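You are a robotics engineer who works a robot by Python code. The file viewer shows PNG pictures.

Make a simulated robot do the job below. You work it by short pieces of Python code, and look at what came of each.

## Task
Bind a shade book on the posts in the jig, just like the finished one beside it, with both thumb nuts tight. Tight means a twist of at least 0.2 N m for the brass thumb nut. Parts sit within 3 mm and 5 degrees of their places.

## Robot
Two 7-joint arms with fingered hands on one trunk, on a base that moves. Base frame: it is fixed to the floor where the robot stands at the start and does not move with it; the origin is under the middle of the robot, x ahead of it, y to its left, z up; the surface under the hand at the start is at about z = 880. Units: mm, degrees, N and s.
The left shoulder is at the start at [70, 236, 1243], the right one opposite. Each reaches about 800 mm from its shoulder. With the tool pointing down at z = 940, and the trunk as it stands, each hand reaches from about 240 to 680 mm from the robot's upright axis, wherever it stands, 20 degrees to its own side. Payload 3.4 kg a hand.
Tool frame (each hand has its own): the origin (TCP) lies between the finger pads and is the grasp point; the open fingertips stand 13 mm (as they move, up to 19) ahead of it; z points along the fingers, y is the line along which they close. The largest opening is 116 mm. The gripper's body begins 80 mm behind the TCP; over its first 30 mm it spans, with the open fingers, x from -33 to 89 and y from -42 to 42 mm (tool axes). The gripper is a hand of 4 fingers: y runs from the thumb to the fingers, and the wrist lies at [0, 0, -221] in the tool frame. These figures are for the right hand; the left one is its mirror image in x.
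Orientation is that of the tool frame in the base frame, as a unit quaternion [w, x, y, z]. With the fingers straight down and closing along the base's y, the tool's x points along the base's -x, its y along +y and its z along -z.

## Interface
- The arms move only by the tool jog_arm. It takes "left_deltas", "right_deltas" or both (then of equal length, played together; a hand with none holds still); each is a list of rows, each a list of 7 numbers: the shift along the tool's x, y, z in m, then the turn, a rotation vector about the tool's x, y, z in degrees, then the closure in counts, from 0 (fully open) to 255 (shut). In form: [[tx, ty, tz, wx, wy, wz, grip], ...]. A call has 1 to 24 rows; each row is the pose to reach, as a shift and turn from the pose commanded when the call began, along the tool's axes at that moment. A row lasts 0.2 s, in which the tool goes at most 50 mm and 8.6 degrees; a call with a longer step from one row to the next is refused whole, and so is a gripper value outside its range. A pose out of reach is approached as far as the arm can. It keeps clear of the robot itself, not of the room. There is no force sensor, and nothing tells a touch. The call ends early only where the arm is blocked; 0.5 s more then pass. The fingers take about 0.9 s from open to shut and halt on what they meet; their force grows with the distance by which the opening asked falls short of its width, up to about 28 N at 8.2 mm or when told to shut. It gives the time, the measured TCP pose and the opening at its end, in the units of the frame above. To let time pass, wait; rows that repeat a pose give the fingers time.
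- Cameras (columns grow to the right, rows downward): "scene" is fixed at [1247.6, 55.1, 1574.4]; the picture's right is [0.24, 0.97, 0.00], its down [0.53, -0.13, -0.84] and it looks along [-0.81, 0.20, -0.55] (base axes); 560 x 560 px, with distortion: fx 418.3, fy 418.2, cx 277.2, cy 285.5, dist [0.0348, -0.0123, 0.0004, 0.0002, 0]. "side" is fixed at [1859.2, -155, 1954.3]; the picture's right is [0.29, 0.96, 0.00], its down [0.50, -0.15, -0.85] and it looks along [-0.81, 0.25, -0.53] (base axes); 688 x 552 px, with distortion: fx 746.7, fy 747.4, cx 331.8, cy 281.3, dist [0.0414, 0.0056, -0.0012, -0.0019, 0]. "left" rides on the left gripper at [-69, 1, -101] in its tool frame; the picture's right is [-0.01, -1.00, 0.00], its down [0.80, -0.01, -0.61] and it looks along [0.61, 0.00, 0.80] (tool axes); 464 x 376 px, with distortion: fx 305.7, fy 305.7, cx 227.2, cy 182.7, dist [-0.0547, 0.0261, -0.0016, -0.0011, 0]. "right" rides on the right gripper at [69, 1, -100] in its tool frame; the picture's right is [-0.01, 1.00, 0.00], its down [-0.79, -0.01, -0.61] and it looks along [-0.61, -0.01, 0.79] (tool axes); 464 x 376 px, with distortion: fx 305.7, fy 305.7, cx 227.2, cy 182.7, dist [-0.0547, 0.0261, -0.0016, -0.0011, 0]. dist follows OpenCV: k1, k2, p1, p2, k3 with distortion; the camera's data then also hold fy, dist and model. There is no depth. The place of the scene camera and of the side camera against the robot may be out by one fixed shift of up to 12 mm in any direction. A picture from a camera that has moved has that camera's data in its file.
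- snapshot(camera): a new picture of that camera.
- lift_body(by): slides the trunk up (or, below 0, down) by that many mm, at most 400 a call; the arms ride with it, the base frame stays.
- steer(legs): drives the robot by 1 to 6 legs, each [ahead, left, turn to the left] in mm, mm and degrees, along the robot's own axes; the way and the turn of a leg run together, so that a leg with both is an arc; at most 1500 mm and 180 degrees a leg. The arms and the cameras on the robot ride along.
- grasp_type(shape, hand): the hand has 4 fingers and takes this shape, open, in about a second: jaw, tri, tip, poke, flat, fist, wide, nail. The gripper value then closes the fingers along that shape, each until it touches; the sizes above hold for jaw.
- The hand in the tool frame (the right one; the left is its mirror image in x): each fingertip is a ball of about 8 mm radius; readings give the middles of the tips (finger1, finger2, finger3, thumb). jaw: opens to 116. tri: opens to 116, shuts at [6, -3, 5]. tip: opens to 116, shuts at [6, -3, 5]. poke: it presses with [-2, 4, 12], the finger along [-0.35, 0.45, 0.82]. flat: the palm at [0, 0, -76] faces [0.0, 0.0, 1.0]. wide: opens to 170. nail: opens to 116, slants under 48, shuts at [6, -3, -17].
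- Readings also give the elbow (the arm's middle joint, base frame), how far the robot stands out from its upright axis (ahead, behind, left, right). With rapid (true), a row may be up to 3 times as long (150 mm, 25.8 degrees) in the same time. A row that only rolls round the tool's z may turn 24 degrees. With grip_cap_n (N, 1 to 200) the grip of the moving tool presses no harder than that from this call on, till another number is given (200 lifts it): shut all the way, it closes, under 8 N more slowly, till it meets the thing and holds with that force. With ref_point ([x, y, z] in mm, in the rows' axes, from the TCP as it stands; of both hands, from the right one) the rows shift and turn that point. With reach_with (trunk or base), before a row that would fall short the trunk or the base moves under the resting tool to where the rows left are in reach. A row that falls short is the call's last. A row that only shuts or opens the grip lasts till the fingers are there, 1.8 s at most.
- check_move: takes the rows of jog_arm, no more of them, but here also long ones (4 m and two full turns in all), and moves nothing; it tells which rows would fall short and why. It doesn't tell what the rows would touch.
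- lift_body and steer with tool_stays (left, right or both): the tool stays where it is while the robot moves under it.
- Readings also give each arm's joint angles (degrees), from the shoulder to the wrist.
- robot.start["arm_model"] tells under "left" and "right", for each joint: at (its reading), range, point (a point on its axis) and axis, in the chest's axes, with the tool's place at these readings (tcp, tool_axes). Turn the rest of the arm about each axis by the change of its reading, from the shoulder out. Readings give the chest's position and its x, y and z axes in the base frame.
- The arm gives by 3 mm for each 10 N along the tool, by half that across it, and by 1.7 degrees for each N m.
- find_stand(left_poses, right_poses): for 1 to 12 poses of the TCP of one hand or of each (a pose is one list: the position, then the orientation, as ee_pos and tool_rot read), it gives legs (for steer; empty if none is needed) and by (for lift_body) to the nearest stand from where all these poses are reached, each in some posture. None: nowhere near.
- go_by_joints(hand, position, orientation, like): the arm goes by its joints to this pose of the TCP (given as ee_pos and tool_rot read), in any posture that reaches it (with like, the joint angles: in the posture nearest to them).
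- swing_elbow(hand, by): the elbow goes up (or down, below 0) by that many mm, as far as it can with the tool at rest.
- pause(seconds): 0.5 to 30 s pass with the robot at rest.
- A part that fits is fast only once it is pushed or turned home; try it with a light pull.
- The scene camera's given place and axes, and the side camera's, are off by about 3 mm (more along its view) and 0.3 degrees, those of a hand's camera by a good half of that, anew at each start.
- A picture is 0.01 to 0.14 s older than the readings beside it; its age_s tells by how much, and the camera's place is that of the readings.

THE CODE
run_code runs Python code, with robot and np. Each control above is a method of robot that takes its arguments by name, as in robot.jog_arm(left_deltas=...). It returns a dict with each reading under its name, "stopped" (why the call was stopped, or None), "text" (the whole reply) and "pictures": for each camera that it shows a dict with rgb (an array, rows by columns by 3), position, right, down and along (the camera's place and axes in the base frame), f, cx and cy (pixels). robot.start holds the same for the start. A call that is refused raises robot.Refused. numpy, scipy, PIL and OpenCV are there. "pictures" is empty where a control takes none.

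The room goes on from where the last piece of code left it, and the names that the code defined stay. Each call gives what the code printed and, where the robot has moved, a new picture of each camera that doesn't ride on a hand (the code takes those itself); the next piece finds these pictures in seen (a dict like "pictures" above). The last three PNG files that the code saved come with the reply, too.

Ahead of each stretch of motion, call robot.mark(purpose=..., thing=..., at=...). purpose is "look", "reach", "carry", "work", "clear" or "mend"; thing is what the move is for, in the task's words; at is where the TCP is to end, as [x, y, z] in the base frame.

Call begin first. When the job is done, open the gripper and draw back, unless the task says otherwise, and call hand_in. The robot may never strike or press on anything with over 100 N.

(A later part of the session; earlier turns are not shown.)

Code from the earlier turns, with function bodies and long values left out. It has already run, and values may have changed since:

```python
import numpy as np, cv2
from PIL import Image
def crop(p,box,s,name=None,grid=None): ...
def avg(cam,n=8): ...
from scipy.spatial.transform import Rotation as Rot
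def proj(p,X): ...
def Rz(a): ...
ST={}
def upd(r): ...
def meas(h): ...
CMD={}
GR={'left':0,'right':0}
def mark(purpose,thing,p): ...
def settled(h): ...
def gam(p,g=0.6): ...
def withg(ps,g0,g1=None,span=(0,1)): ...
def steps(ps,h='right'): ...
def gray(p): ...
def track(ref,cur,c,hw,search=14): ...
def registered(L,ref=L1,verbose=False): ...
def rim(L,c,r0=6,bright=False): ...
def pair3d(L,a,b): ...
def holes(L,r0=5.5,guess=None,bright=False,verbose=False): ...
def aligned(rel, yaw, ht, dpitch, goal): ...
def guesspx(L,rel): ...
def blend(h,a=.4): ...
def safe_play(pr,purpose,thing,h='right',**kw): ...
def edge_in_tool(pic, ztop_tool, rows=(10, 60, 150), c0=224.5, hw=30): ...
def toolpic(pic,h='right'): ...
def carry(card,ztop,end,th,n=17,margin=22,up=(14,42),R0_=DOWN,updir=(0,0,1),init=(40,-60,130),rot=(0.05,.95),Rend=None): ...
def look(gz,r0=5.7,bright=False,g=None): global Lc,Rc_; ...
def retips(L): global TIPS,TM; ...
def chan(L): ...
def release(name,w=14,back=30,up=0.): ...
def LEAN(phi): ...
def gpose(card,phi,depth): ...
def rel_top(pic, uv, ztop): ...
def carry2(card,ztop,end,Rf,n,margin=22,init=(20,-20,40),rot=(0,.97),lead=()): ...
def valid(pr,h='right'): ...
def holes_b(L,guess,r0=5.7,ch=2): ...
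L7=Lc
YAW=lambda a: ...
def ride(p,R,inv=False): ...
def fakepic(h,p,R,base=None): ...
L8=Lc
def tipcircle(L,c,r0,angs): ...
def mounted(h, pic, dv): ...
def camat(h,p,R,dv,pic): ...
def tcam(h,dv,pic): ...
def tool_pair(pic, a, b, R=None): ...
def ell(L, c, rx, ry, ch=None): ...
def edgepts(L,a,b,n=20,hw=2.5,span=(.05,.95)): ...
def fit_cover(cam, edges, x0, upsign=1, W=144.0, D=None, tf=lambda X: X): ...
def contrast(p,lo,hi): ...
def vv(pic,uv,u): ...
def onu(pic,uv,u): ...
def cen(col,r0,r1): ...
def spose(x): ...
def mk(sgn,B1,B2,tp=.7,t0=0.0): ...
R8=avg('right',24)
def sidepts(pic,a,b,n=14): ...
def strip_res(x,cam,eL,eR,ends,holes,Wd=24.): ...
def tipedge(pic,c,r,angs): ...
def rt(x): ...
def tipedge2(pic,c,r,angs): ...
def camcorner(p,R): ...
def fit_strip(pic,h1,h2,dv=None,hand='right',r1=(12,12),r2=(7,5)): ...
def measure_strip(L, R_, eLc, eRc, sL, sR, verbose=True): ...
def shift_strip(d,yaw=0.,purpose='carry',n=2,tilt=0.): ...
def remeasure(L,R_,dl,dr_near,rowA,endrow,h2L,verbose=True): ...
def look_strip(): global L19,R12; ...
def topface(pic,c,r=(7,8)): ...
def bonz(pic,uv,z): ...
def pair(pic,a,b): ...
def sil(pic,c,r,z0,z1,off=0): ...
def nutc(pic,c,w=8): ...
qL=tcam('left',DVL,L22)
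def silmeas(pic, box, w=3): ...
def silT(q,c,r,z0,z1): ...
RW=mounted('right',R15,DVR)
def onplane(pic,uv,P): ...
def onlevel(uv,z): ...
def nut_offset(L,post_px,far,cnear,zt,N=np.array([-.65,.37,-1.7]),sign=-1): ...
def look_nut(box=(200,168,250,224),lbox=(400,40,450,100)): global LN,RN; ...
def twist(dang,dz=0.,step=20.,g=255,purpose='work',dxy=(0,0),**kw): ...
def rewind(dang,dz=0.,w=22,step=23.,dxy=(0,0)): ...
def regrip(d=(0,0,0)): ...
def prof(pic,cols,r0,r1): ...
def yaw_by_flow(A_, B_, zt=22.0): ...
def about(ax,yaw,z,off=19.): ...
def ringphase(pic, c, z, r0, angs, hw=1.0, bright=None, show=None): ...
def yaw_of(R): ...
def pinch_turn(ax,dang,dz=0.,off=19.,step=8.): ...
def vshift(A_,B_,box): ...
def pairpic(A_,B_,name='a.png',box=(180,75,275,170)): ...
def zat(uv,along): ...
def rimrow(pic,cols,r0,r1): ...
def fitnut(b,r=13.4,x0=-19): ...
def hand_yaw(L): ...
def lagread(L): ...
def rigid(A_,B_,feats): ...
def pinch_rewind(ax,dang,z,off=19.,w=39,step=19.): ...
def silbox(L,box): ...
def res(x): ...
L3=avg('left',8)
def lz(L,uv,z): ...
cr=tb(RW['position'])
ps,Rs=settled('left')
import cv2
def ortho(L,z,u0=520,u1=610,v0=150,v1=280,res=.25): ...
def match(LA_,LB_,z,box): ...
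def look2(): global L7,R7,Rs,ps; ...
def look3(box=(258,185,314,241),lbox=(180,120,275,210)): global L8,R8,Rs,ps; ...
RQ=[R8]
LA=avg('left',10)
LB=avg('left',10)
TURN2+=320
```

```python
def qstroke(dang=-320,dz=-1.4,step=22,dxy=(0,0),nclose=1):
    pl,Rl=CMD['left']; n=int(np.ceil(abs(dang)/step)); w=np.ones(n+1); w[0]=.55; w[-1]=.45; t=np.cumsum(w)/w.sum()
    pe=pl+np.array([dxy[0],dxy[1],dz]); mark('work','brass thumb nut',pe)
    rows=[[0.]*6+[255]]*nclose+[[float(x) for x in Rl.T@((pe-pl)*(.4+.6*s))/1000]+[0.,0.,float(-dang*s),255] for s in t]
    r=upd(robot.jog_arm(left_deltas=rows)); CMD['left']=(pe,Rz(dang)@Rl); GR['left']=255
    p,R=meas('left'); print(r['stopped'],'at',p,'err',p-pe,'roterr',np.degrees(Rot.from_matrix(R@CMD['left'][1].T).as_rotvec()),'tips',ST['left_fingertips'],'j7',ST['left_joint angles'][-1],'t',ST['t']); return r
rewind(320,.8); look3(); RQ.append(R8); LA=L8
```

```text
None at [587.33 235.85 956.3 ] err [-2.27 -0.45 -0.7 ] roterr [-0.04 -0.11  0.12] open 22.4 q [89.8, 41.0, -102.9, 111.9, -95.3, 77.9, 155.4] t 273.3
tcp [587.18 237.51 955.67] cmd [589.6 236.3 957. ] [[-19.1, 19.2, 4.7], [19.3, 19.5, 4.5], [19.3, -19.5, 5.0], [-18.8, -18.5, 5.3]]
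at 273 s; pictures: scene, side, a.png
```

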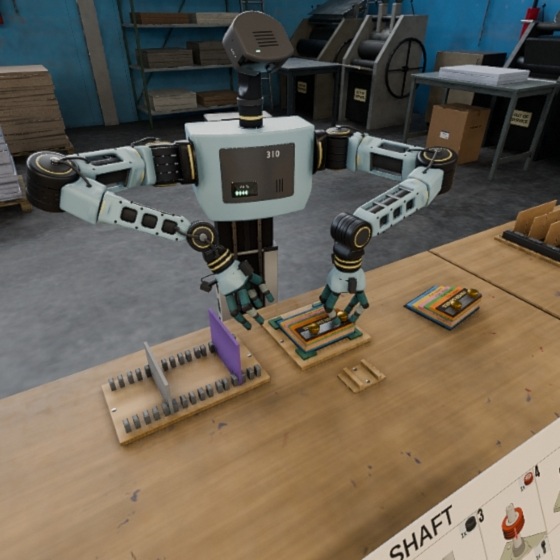

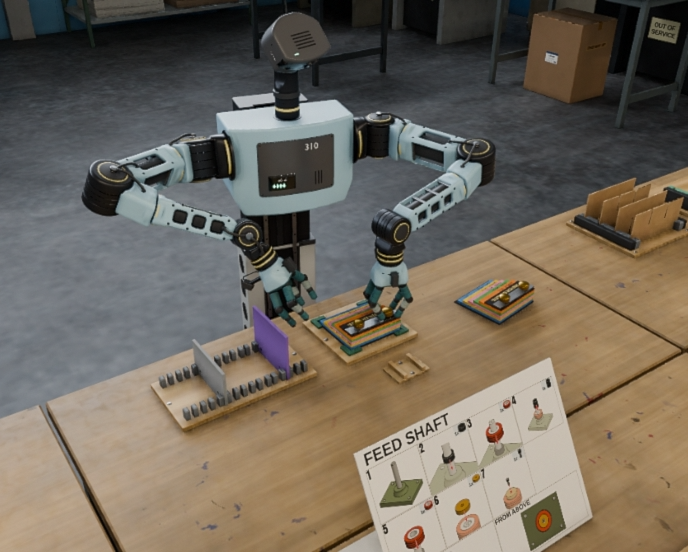

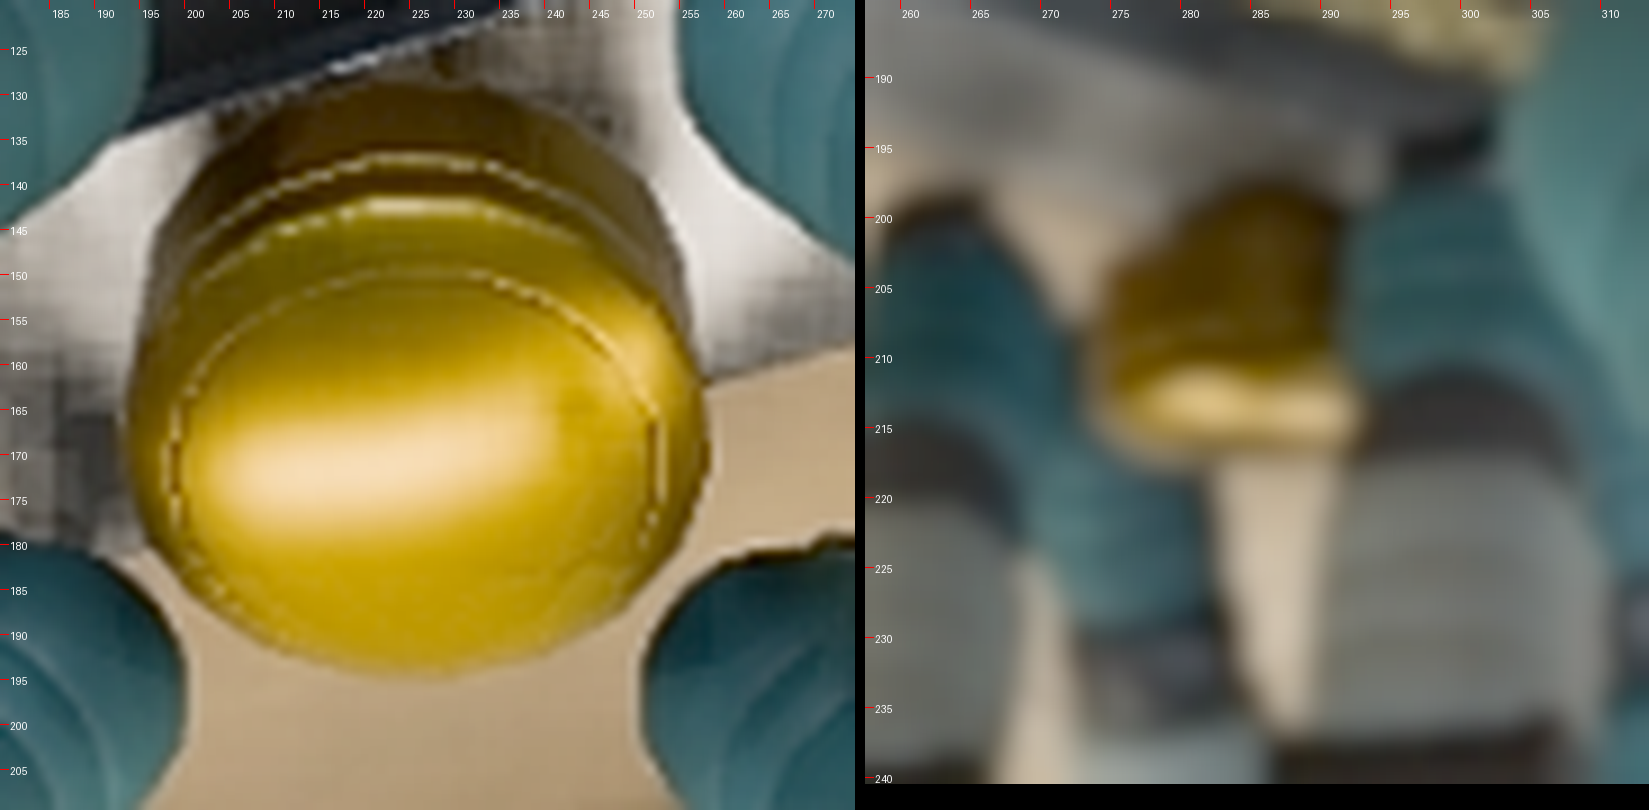

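```python
qstroke(-320,-1.5); TURN2+=320; LB=avg('left',10)
rewind(320,.7); look3(); RQ.append(R8)
pairpic(LA,LB,'b.png',box=(180,120,275,210)); LA=L8
for i in range(1,len(RQ)): print(vshift(RQ[0],RQ[i],(279,207,288,221)))
```

```text
None at [586.53 235.99 954.5 ] err [-3.07 -0.31 -1.  ] roterr [ 0.11  0.   -0.18] tips [[-18.5, 5.5, 3.1], [19.4, 3.8, 3.0], [18.8, -1.4, 3.3], [-19.6, -1.3, 1.6]] j7 -164.4 t 278.1
None at [586.35 235.73 955.9 ] err [-3.25 -0.57 -0.3 ] roterr [0.07 0.22 0.01] open 22.6 q [90.5, 40.8, -103.7, 111.9, -94.7, 77.6, 155.3] t 282.4
tcp [587.39 236.38 954.83] cmd [589.6 236.3 956.2] [[-18.8, 19.1, 4.1], [18.0, 18.7, 4.3], [18.4, -19.4, 3.5], [-17.7, -19.4, 5.7]]
[ 0.45 -0.76]
[ 0.55 -1.69]
at 282 s; pictures: scene, side, a.png, b.png
```

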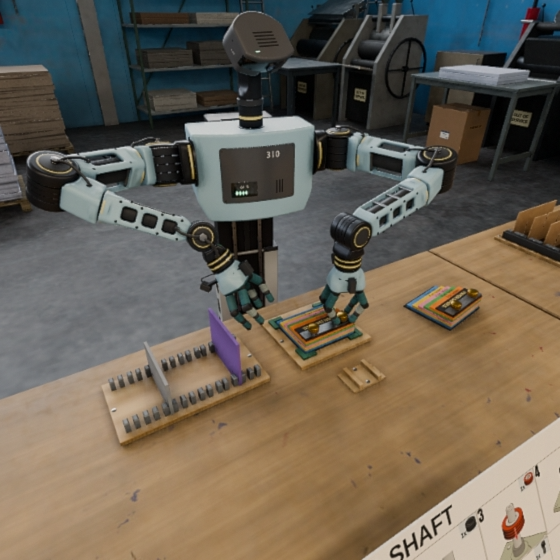

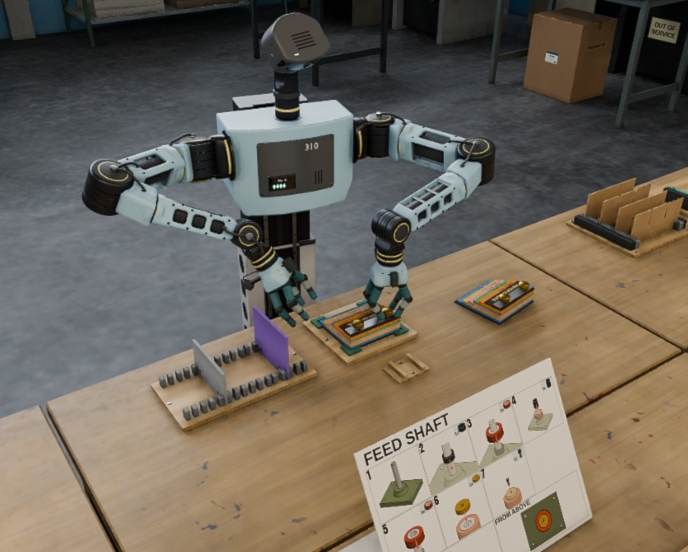

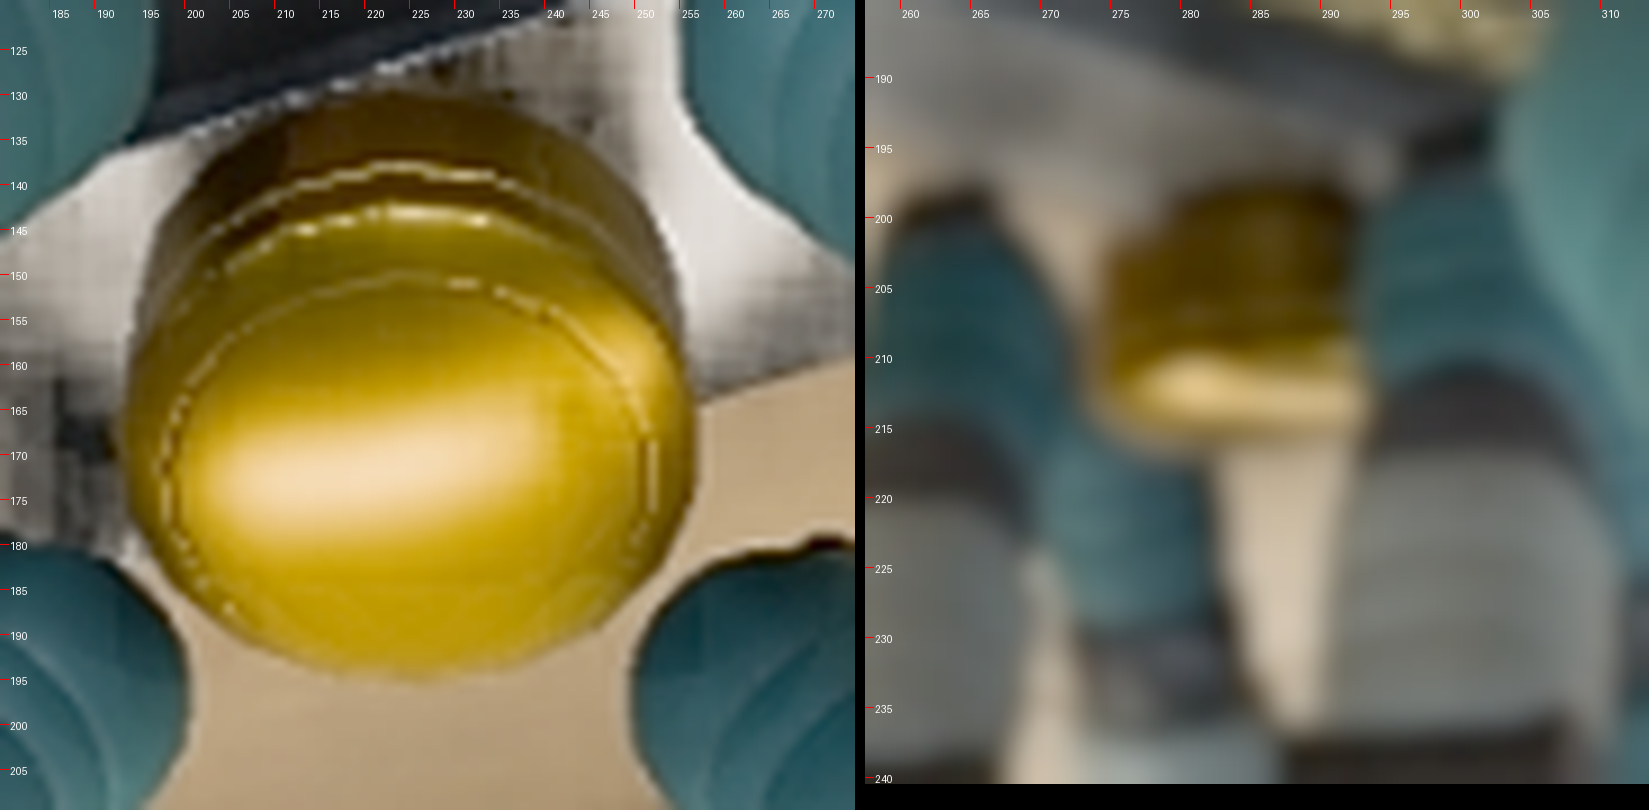

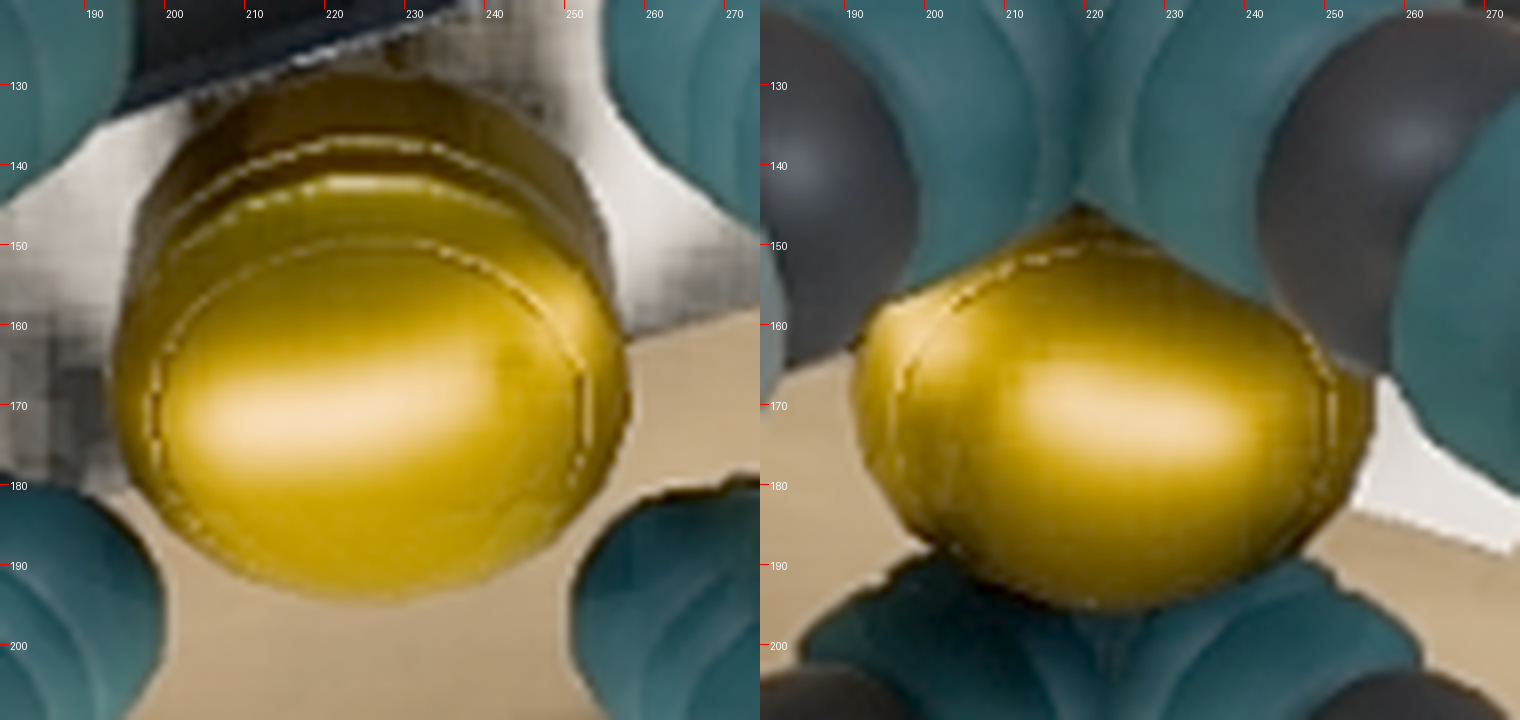

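```python
qstroke(-320,-1.5); TURN2+=320; LB=avg('left',10)
rewind(320,.7); look3(); RQ.append(R8)
pairpic(LA,LB,'b.png',box=(180,120,275,210)); LA=L8
for i in range(1,len(RQ)): print(vshift(RQ[0],RQ[i],(279,207,288,221)))
```

```text
None at [588.15 234.45 956.1 ] err [-1.45 -1.85  1.4 ] roterr [ 0.   -0.11 -0.07] tips [[-19.5, 4.5, 3.9], [18.9, 3.3, 3.1], [19.3, -3.7, 2.6], [-19.1, -1.3, 1.9]] j7 -164.4 t 287.2
None at [588.69 234.49 955.6 ] err [-0.91 -1.81  0.2 ] roterr [0.18 0.18 0.01] open 22.6 q [91.0, 40.4, -104.3, 111.4, -94.2, 77.2, 155.2] t 291.6
tcp [588.22 235.57 954.01] cmd [589.6 236.3 955.4] [[-19.6, 19.3, 4.7], [18.5, 18.5, 4.1], [19.2, -19.1, 4.2], [-18.5, -18.8, 4.4]]
[ 0.45 -0.76]
[ 0.55 -1.69]
[-0.42 -2.42]
at 292 s; pictures: scene, side, a.png, b.png
```

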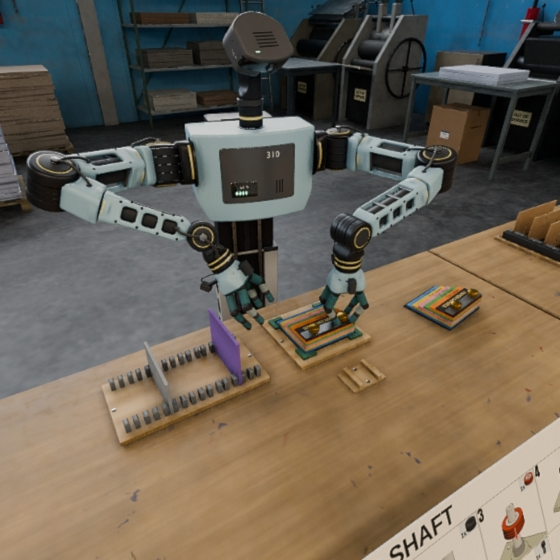

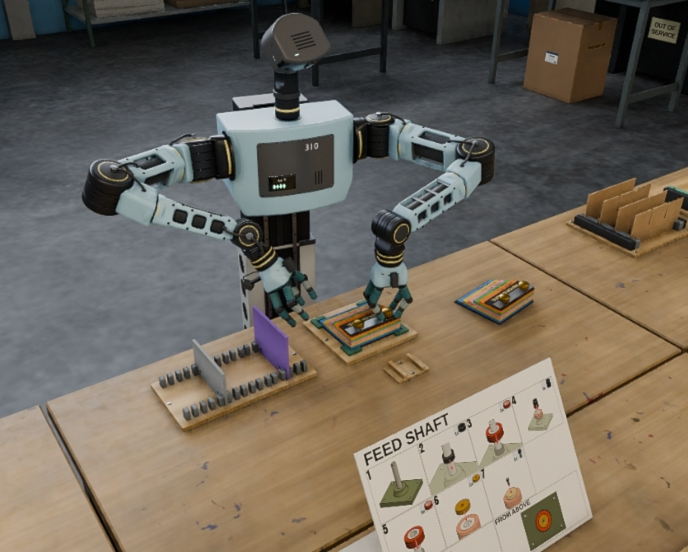

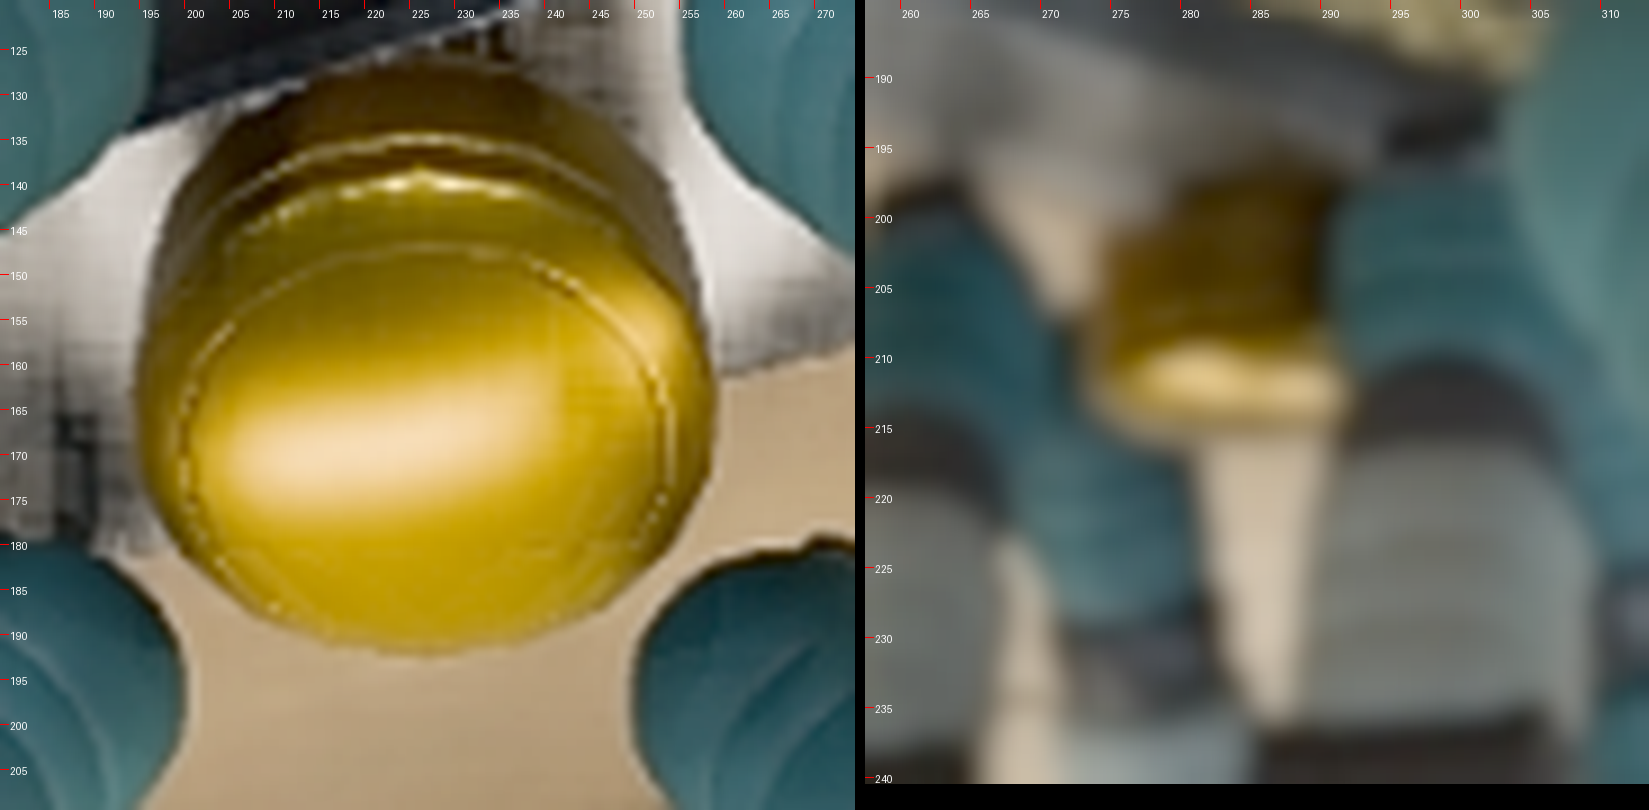

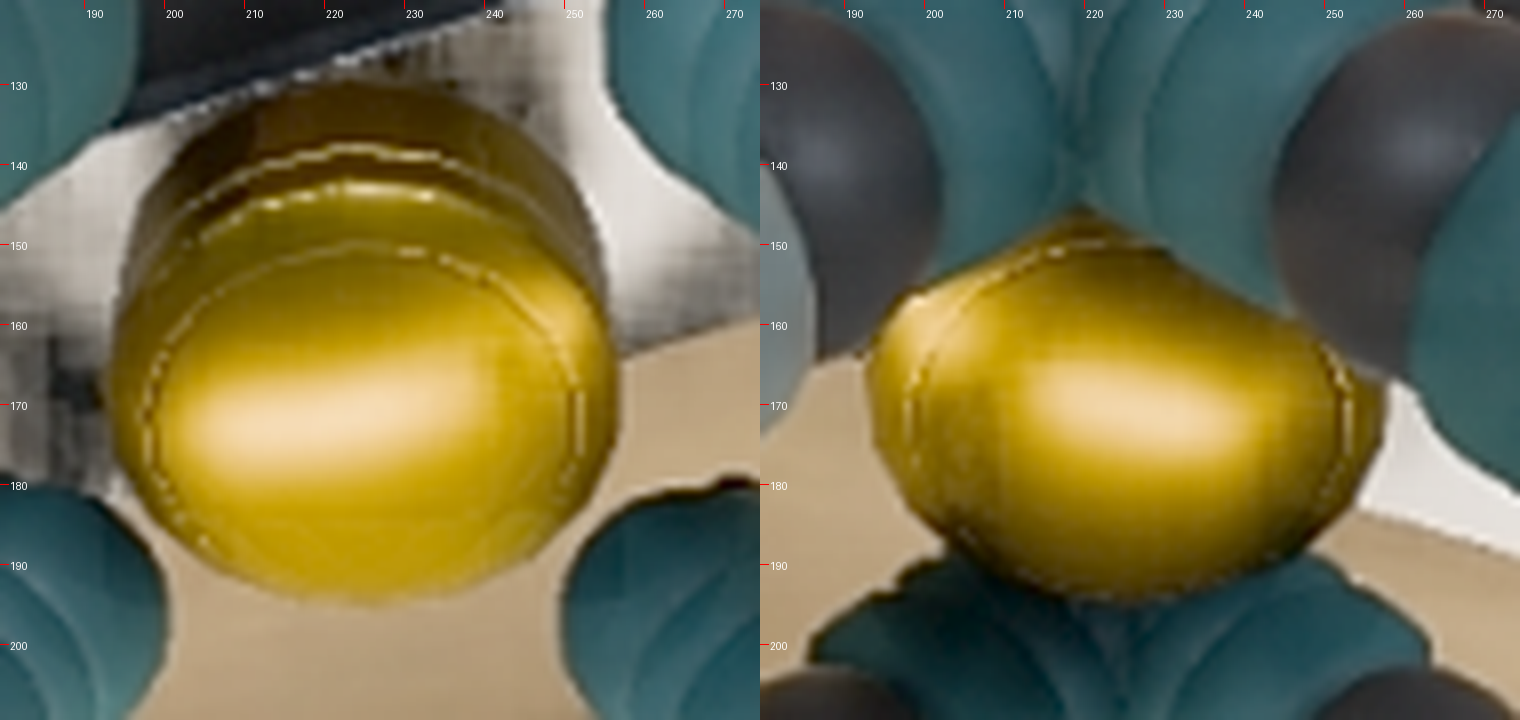

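```python
def toprow(Rp,c0,c1,r0,r1):
    P=gam(Rp)['rgb'][r0:r1,c0:c1].astype(float).mean(1); b=P[:,2]/(P[:,0]+1)
    return np.c_[np.arange(r0,r1),P,b]
np.set_printoptions(suppress=True,precision=2,linewidth=160)
print(toprow(R8,283,289,208,221)); print(toprow(R8,225,233,192,205))
P1r=np.array([589.2,153.3,950]); P2r=np.array([589.0,237.2,950])
for P,uv in ((P1r,(229,200.0)),(P2r,(286,215.0))):
    d=np.r_[(P-cr)[:2],0]; d/=np.linalg.norm(d); print(onplane(RW,uv,P+11.4*d))
crop(gam(R8),(195,160,320,235),12,'a.png',grid=5)
```

```text
[[208.    86.5   64.     0.     0.  ]
 [209.   114.    89.83  11.67   0.1 ]
 [210.   151.33 125.5   58.67   0.39]
 [211.   189.17 161.83 100.67   0.53]
 [212.   208.5  181.17 122.83   0.59]
 [213.   198.17 172.17 116.5    0.58]
 [214.   170.17 145.83  95.     0.56]
 [215.   155.17 134.17  93.83   0.6 ]
 [216.   167.17 149.5  119.83   0.71]
 [217.   184.5  168.5  142.83   0.77]
 [218.   193.5  177.17 152.17   0.78]
 [219.   196.17 180.5  156.17   0.79]
 [220.   196.83 181.5  158.17   0.8 ]]
[[192.   149.12 119.75  22.25   0.15]
 [193.   171.   142.12  61.5    0.36]
 [194.   191.75 163.62  96.12   0.5 ]
 [195.   217.12 190.75 136.88   0.63]
 [196.   233.25 208.   159.62   0.68]
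 [197.   228.25 202.38 152.75   0.67]
 [198.   205.62 178.25 124.88   0.6 ]
 [199.   179.88 153.    98.75   0.55]
 [200.   168.5  145.38 100.62   0.59]
 [201.   171.38 152.25 119.5    0.69]
 [202.   179.5  162.62 134.75   0.75]
 [203.   188.12 171.25 145.25   0.77]
 [204.   194.5  178.   151.5    0.77]]
[597.31 161.31 953.18]
[595.88 246.31 954.8 ]
at 292 s; pictures: a.png
```

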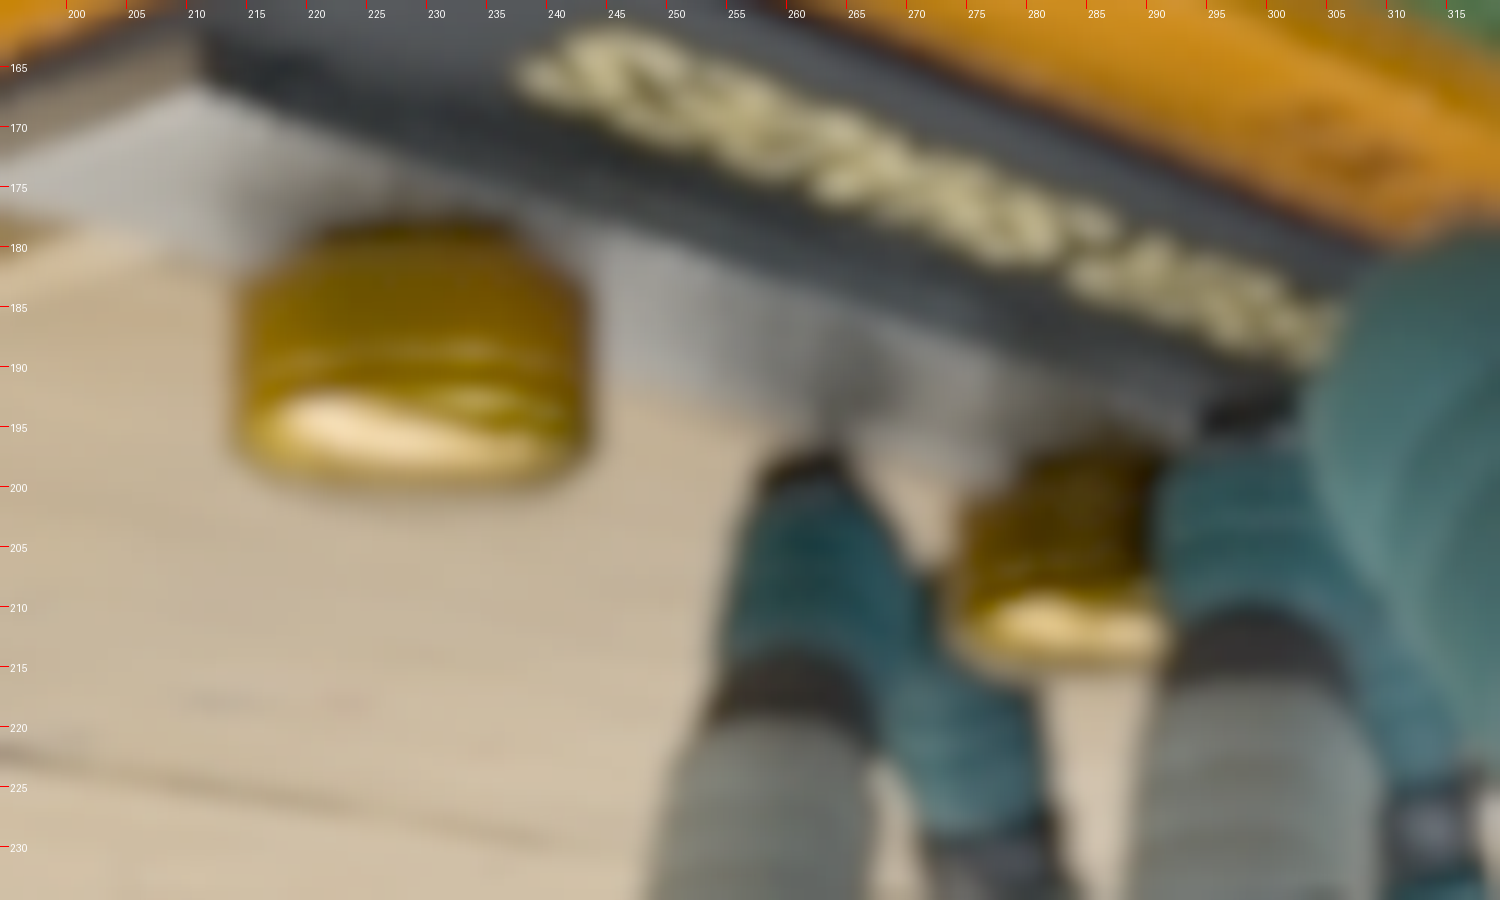

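```python
qstroke(-320,-1.3,step=20,dxy=(-.4,0)); TURN2+=320; LB=avg('left',10); RB=avg('right',16)
pairpic(LA,LB,'b.png',box=(180,120,275,210))
im=Image.new('RGB',(1856,752)); im.paste(crop(gam(LB),(0,0,464,376),2),(0,0)); im.paste(crop(gam(RB),(140,40,372,228),4),(928,0)); im.save('a.png')
print(vshift(R8,RB,(212,176,246,203)))
```

```text
None at [587.28 235.34 954.1 ] err [-1.92 -0.96  0.  ] roterr [ 0.    0.   -0.07] tips [[-19.5, 2.9, 3.1], [19.4, 1.3, 1.8], [18.8, -3.7, 3.2], [-18.8, -2.8, 1.9]] j7 -164.3 t 296.6
[ 0.22 -0.38]
at 297 s; pictures: scene, side, b.png, a.png
```

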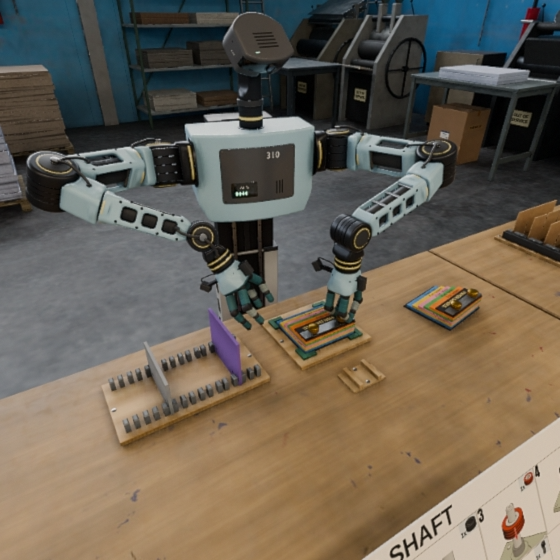

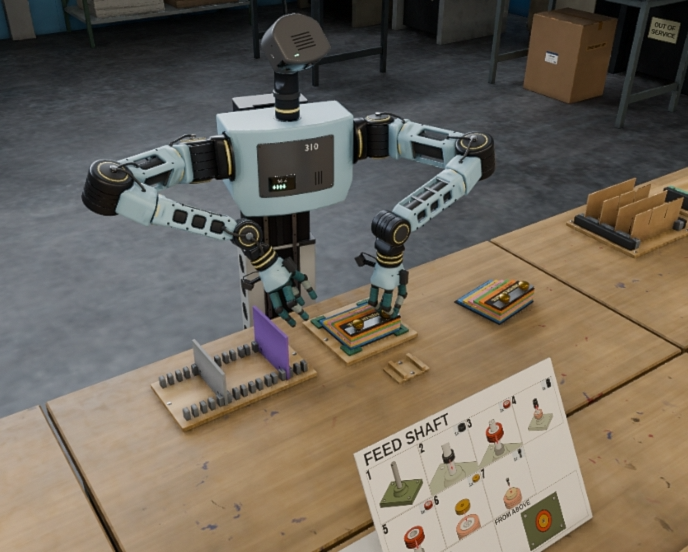

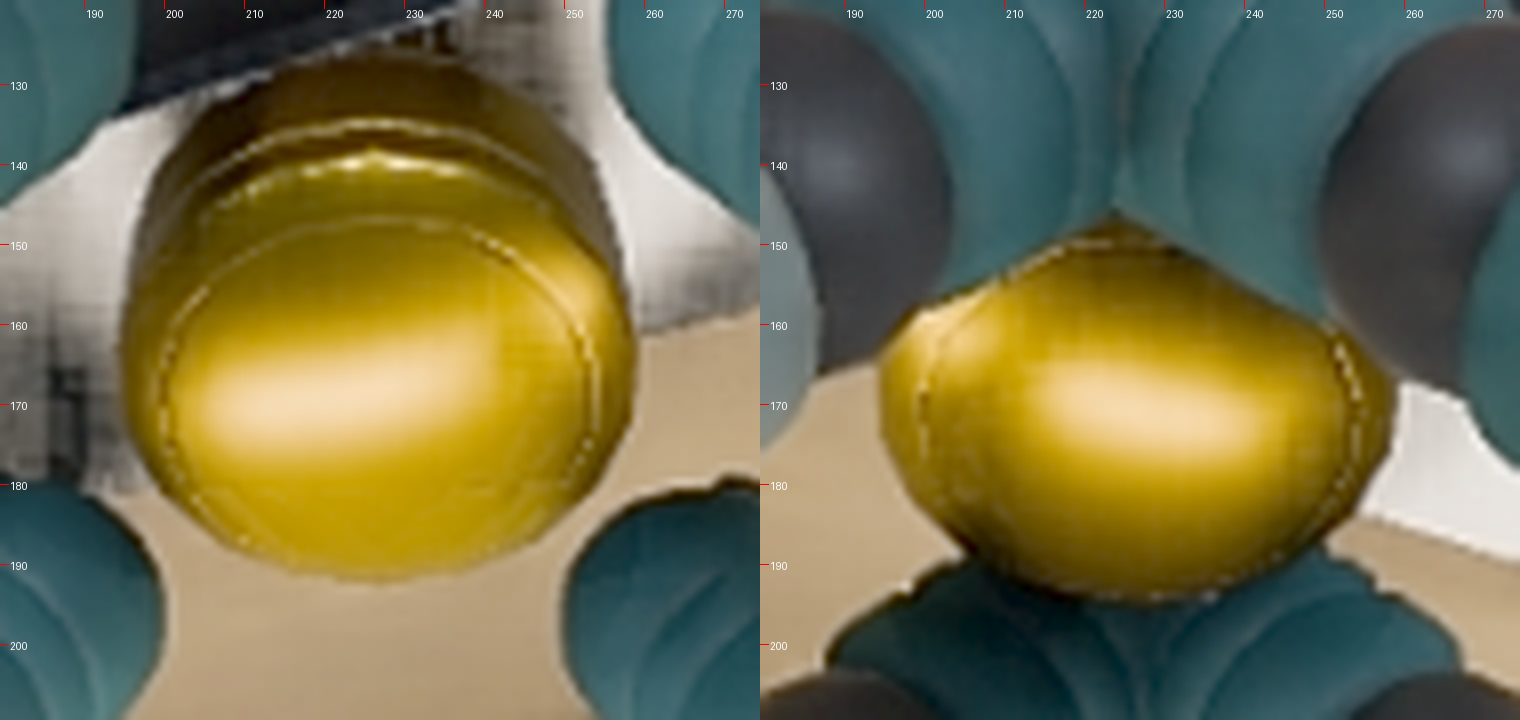

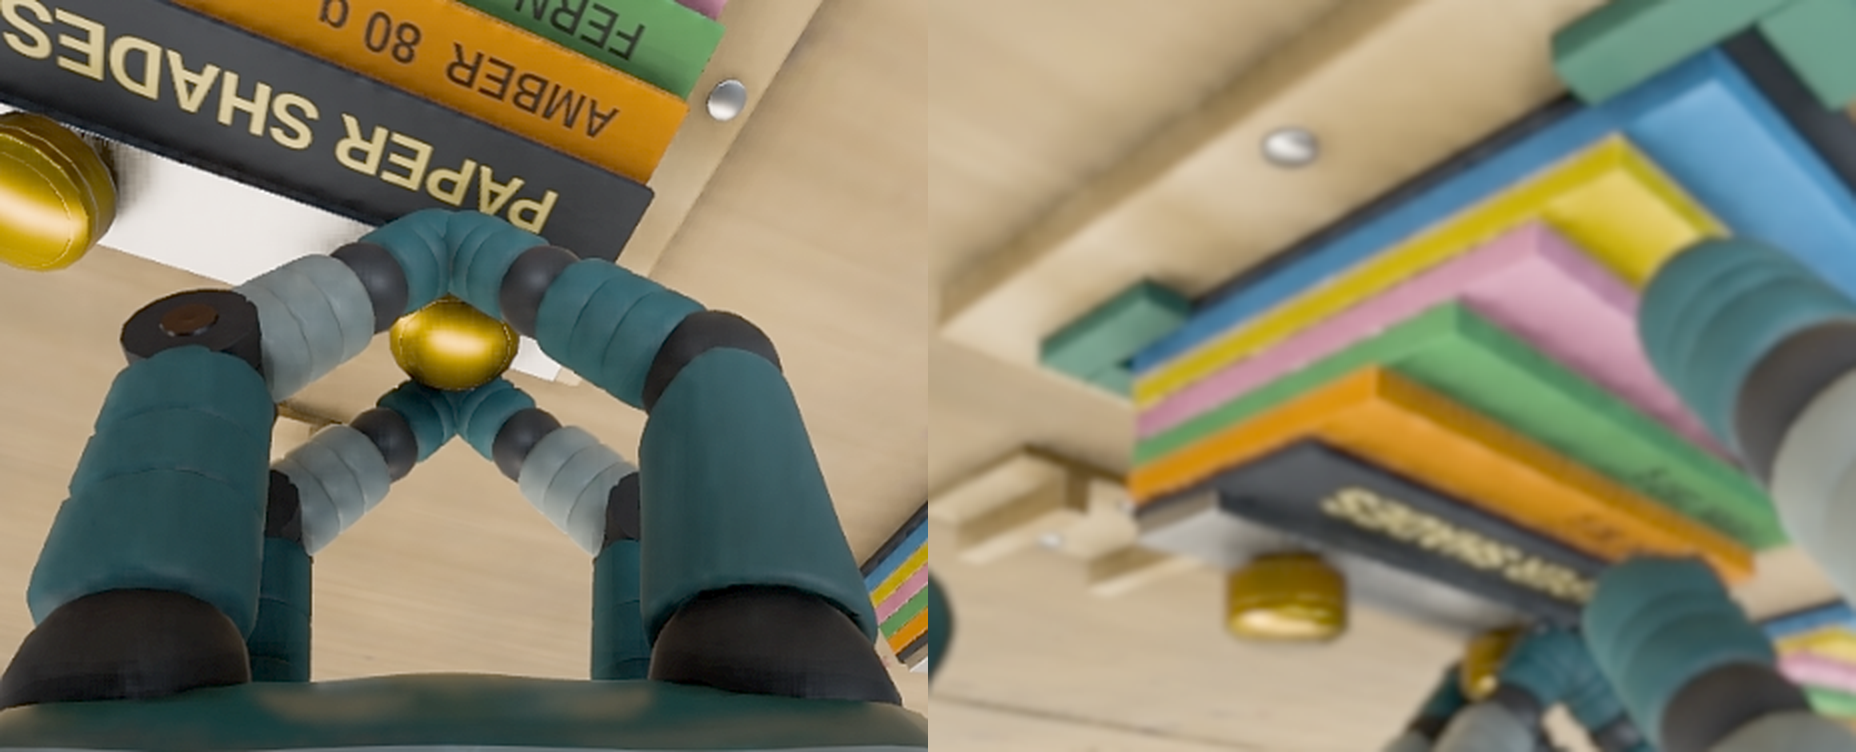

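```python
rewind(320,.8); look3(); RQ.append(R8); LA=L8
for i in range(1,len(RQ)): print(vshift(RQ[0],RQ[i],(279,207,288,221)),vshift(RQ[0],RQ[i],(212,176,246,203)))
print(toprow(R8,283,289,208,221))
```

```text
None at [586.64 236.68 954.2 ] err [-2.56  0.38 -0.7 ] roterr [ 0.22  0.29 -0.11] open 21.0 q [90.2, 40.6, -104.1, 111.5, -94.9, 77.1, 155.1] t 300.9
tcp [588.2  235.99 953.89] cmd [589.2 236.3 954.9] [[-19.3, 19.2, 4.7], [18.6, 18.3, 5.6], [19.7, -18.7, 5.4], [-18.7, -19.2, 5.1]]
[ 0.45 -0.76] [-0.07  0.08]
[ 0.55 -1.69] [-0.35 -0.24]
[-0.42 -2.42] [-0.32  0.03]
[-0.19 -3.11] [-0.23 -0.15]
[[208.   105.17  82.     0.     0.  ]
 [209.   136.33 110.    28.83   0.21]
 [210.   169.33 141.83  68.33   0.4 ]
 [211.   196.   167.5  101.17   0.51]
 [212.   199.67 171.83 111.33   0.55]
 [213.   178.67 153.    97.5    0.54]
 [214.   157.83 135.17  89.67   0.56]
 [215.   164.33 145.33 113.     0.68]
 [216.   180.67 164.   137.83   0.76]
 [217.   190.5  174.67 150.17   0.78]
 [218.   194.5  178.83 154.83   0.79]
 [219.   194.83 179.67 156.33   0.8 ]
 [220.   194.   179.33 156.67   0.8 ]]
at 301 s; pictures: scene, side, a.png
```

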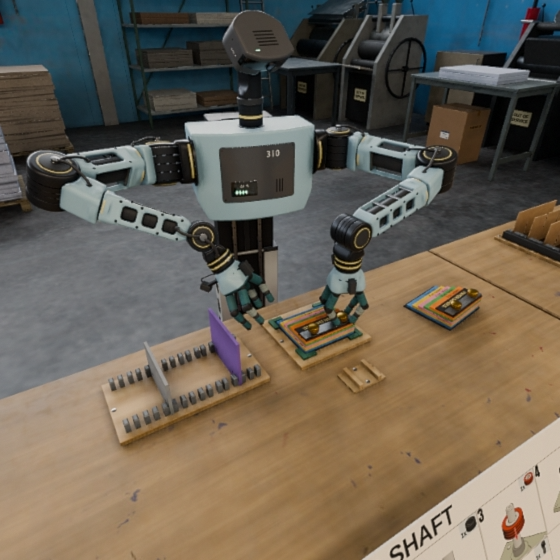

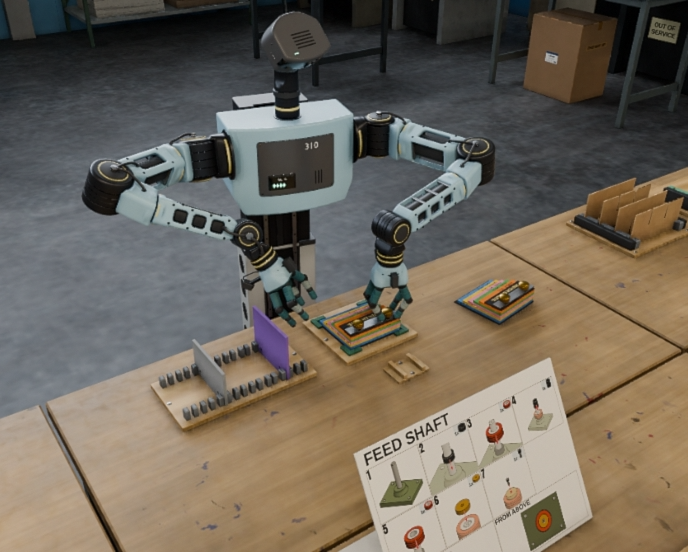

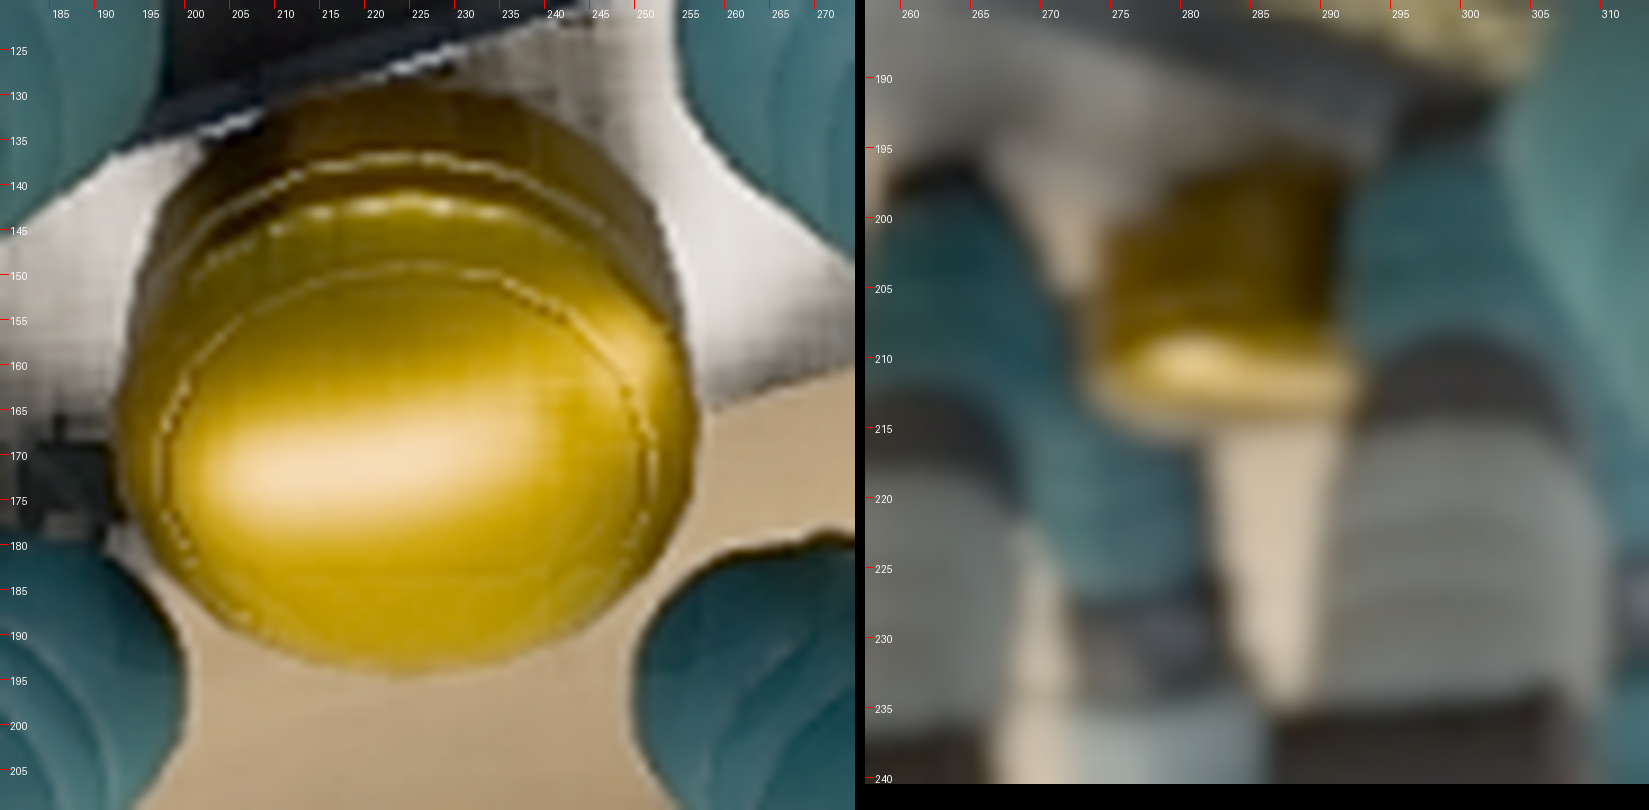

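```python
def polar(L,c,z,r0=8,r1=16,nr=161,na=720):
    a=np.arange(na)*2*np.pi/na; rr=np.linspace(r0,r1,nr); A,Rr=np.meshgrid(a,rr)
    X=np.c_[(c[0]+Rr*np.cos(A)).ravel(),(c[1]+Rr*np.sin(A)).ravel(),np.full(A.size,z)]
    uv=np.array(proj(qL,X)).reshape(A.shape+(2,)).astype(np.float32)
    return cv2.remap(gam(L)['rgb'].astype(np.float32),uv[...,0],uv[...,1],cv2.INTER_CUBIC),a,rr
xA=fitnut(np.array([192.3,257,128.5,194.6]),x0=0); print(xA)
ims=[polar(LA,xA[:2],xA[2])[0],polar(LB,(-.2,-.3),-.5)[0],polar(L7,(1.0,-.9),-2.3)[0],polar(L3,(-.98,-1.89),.67)[0]]
Image.fromarray(np.clip(np.concatenate(ims,0),0,255).astype(np.uint8)).resize((1440,1288)).save('a.png')
```

```text
[ 0.7   0.24  0.4  13.09]
at 301 s; pictures: a.png
```

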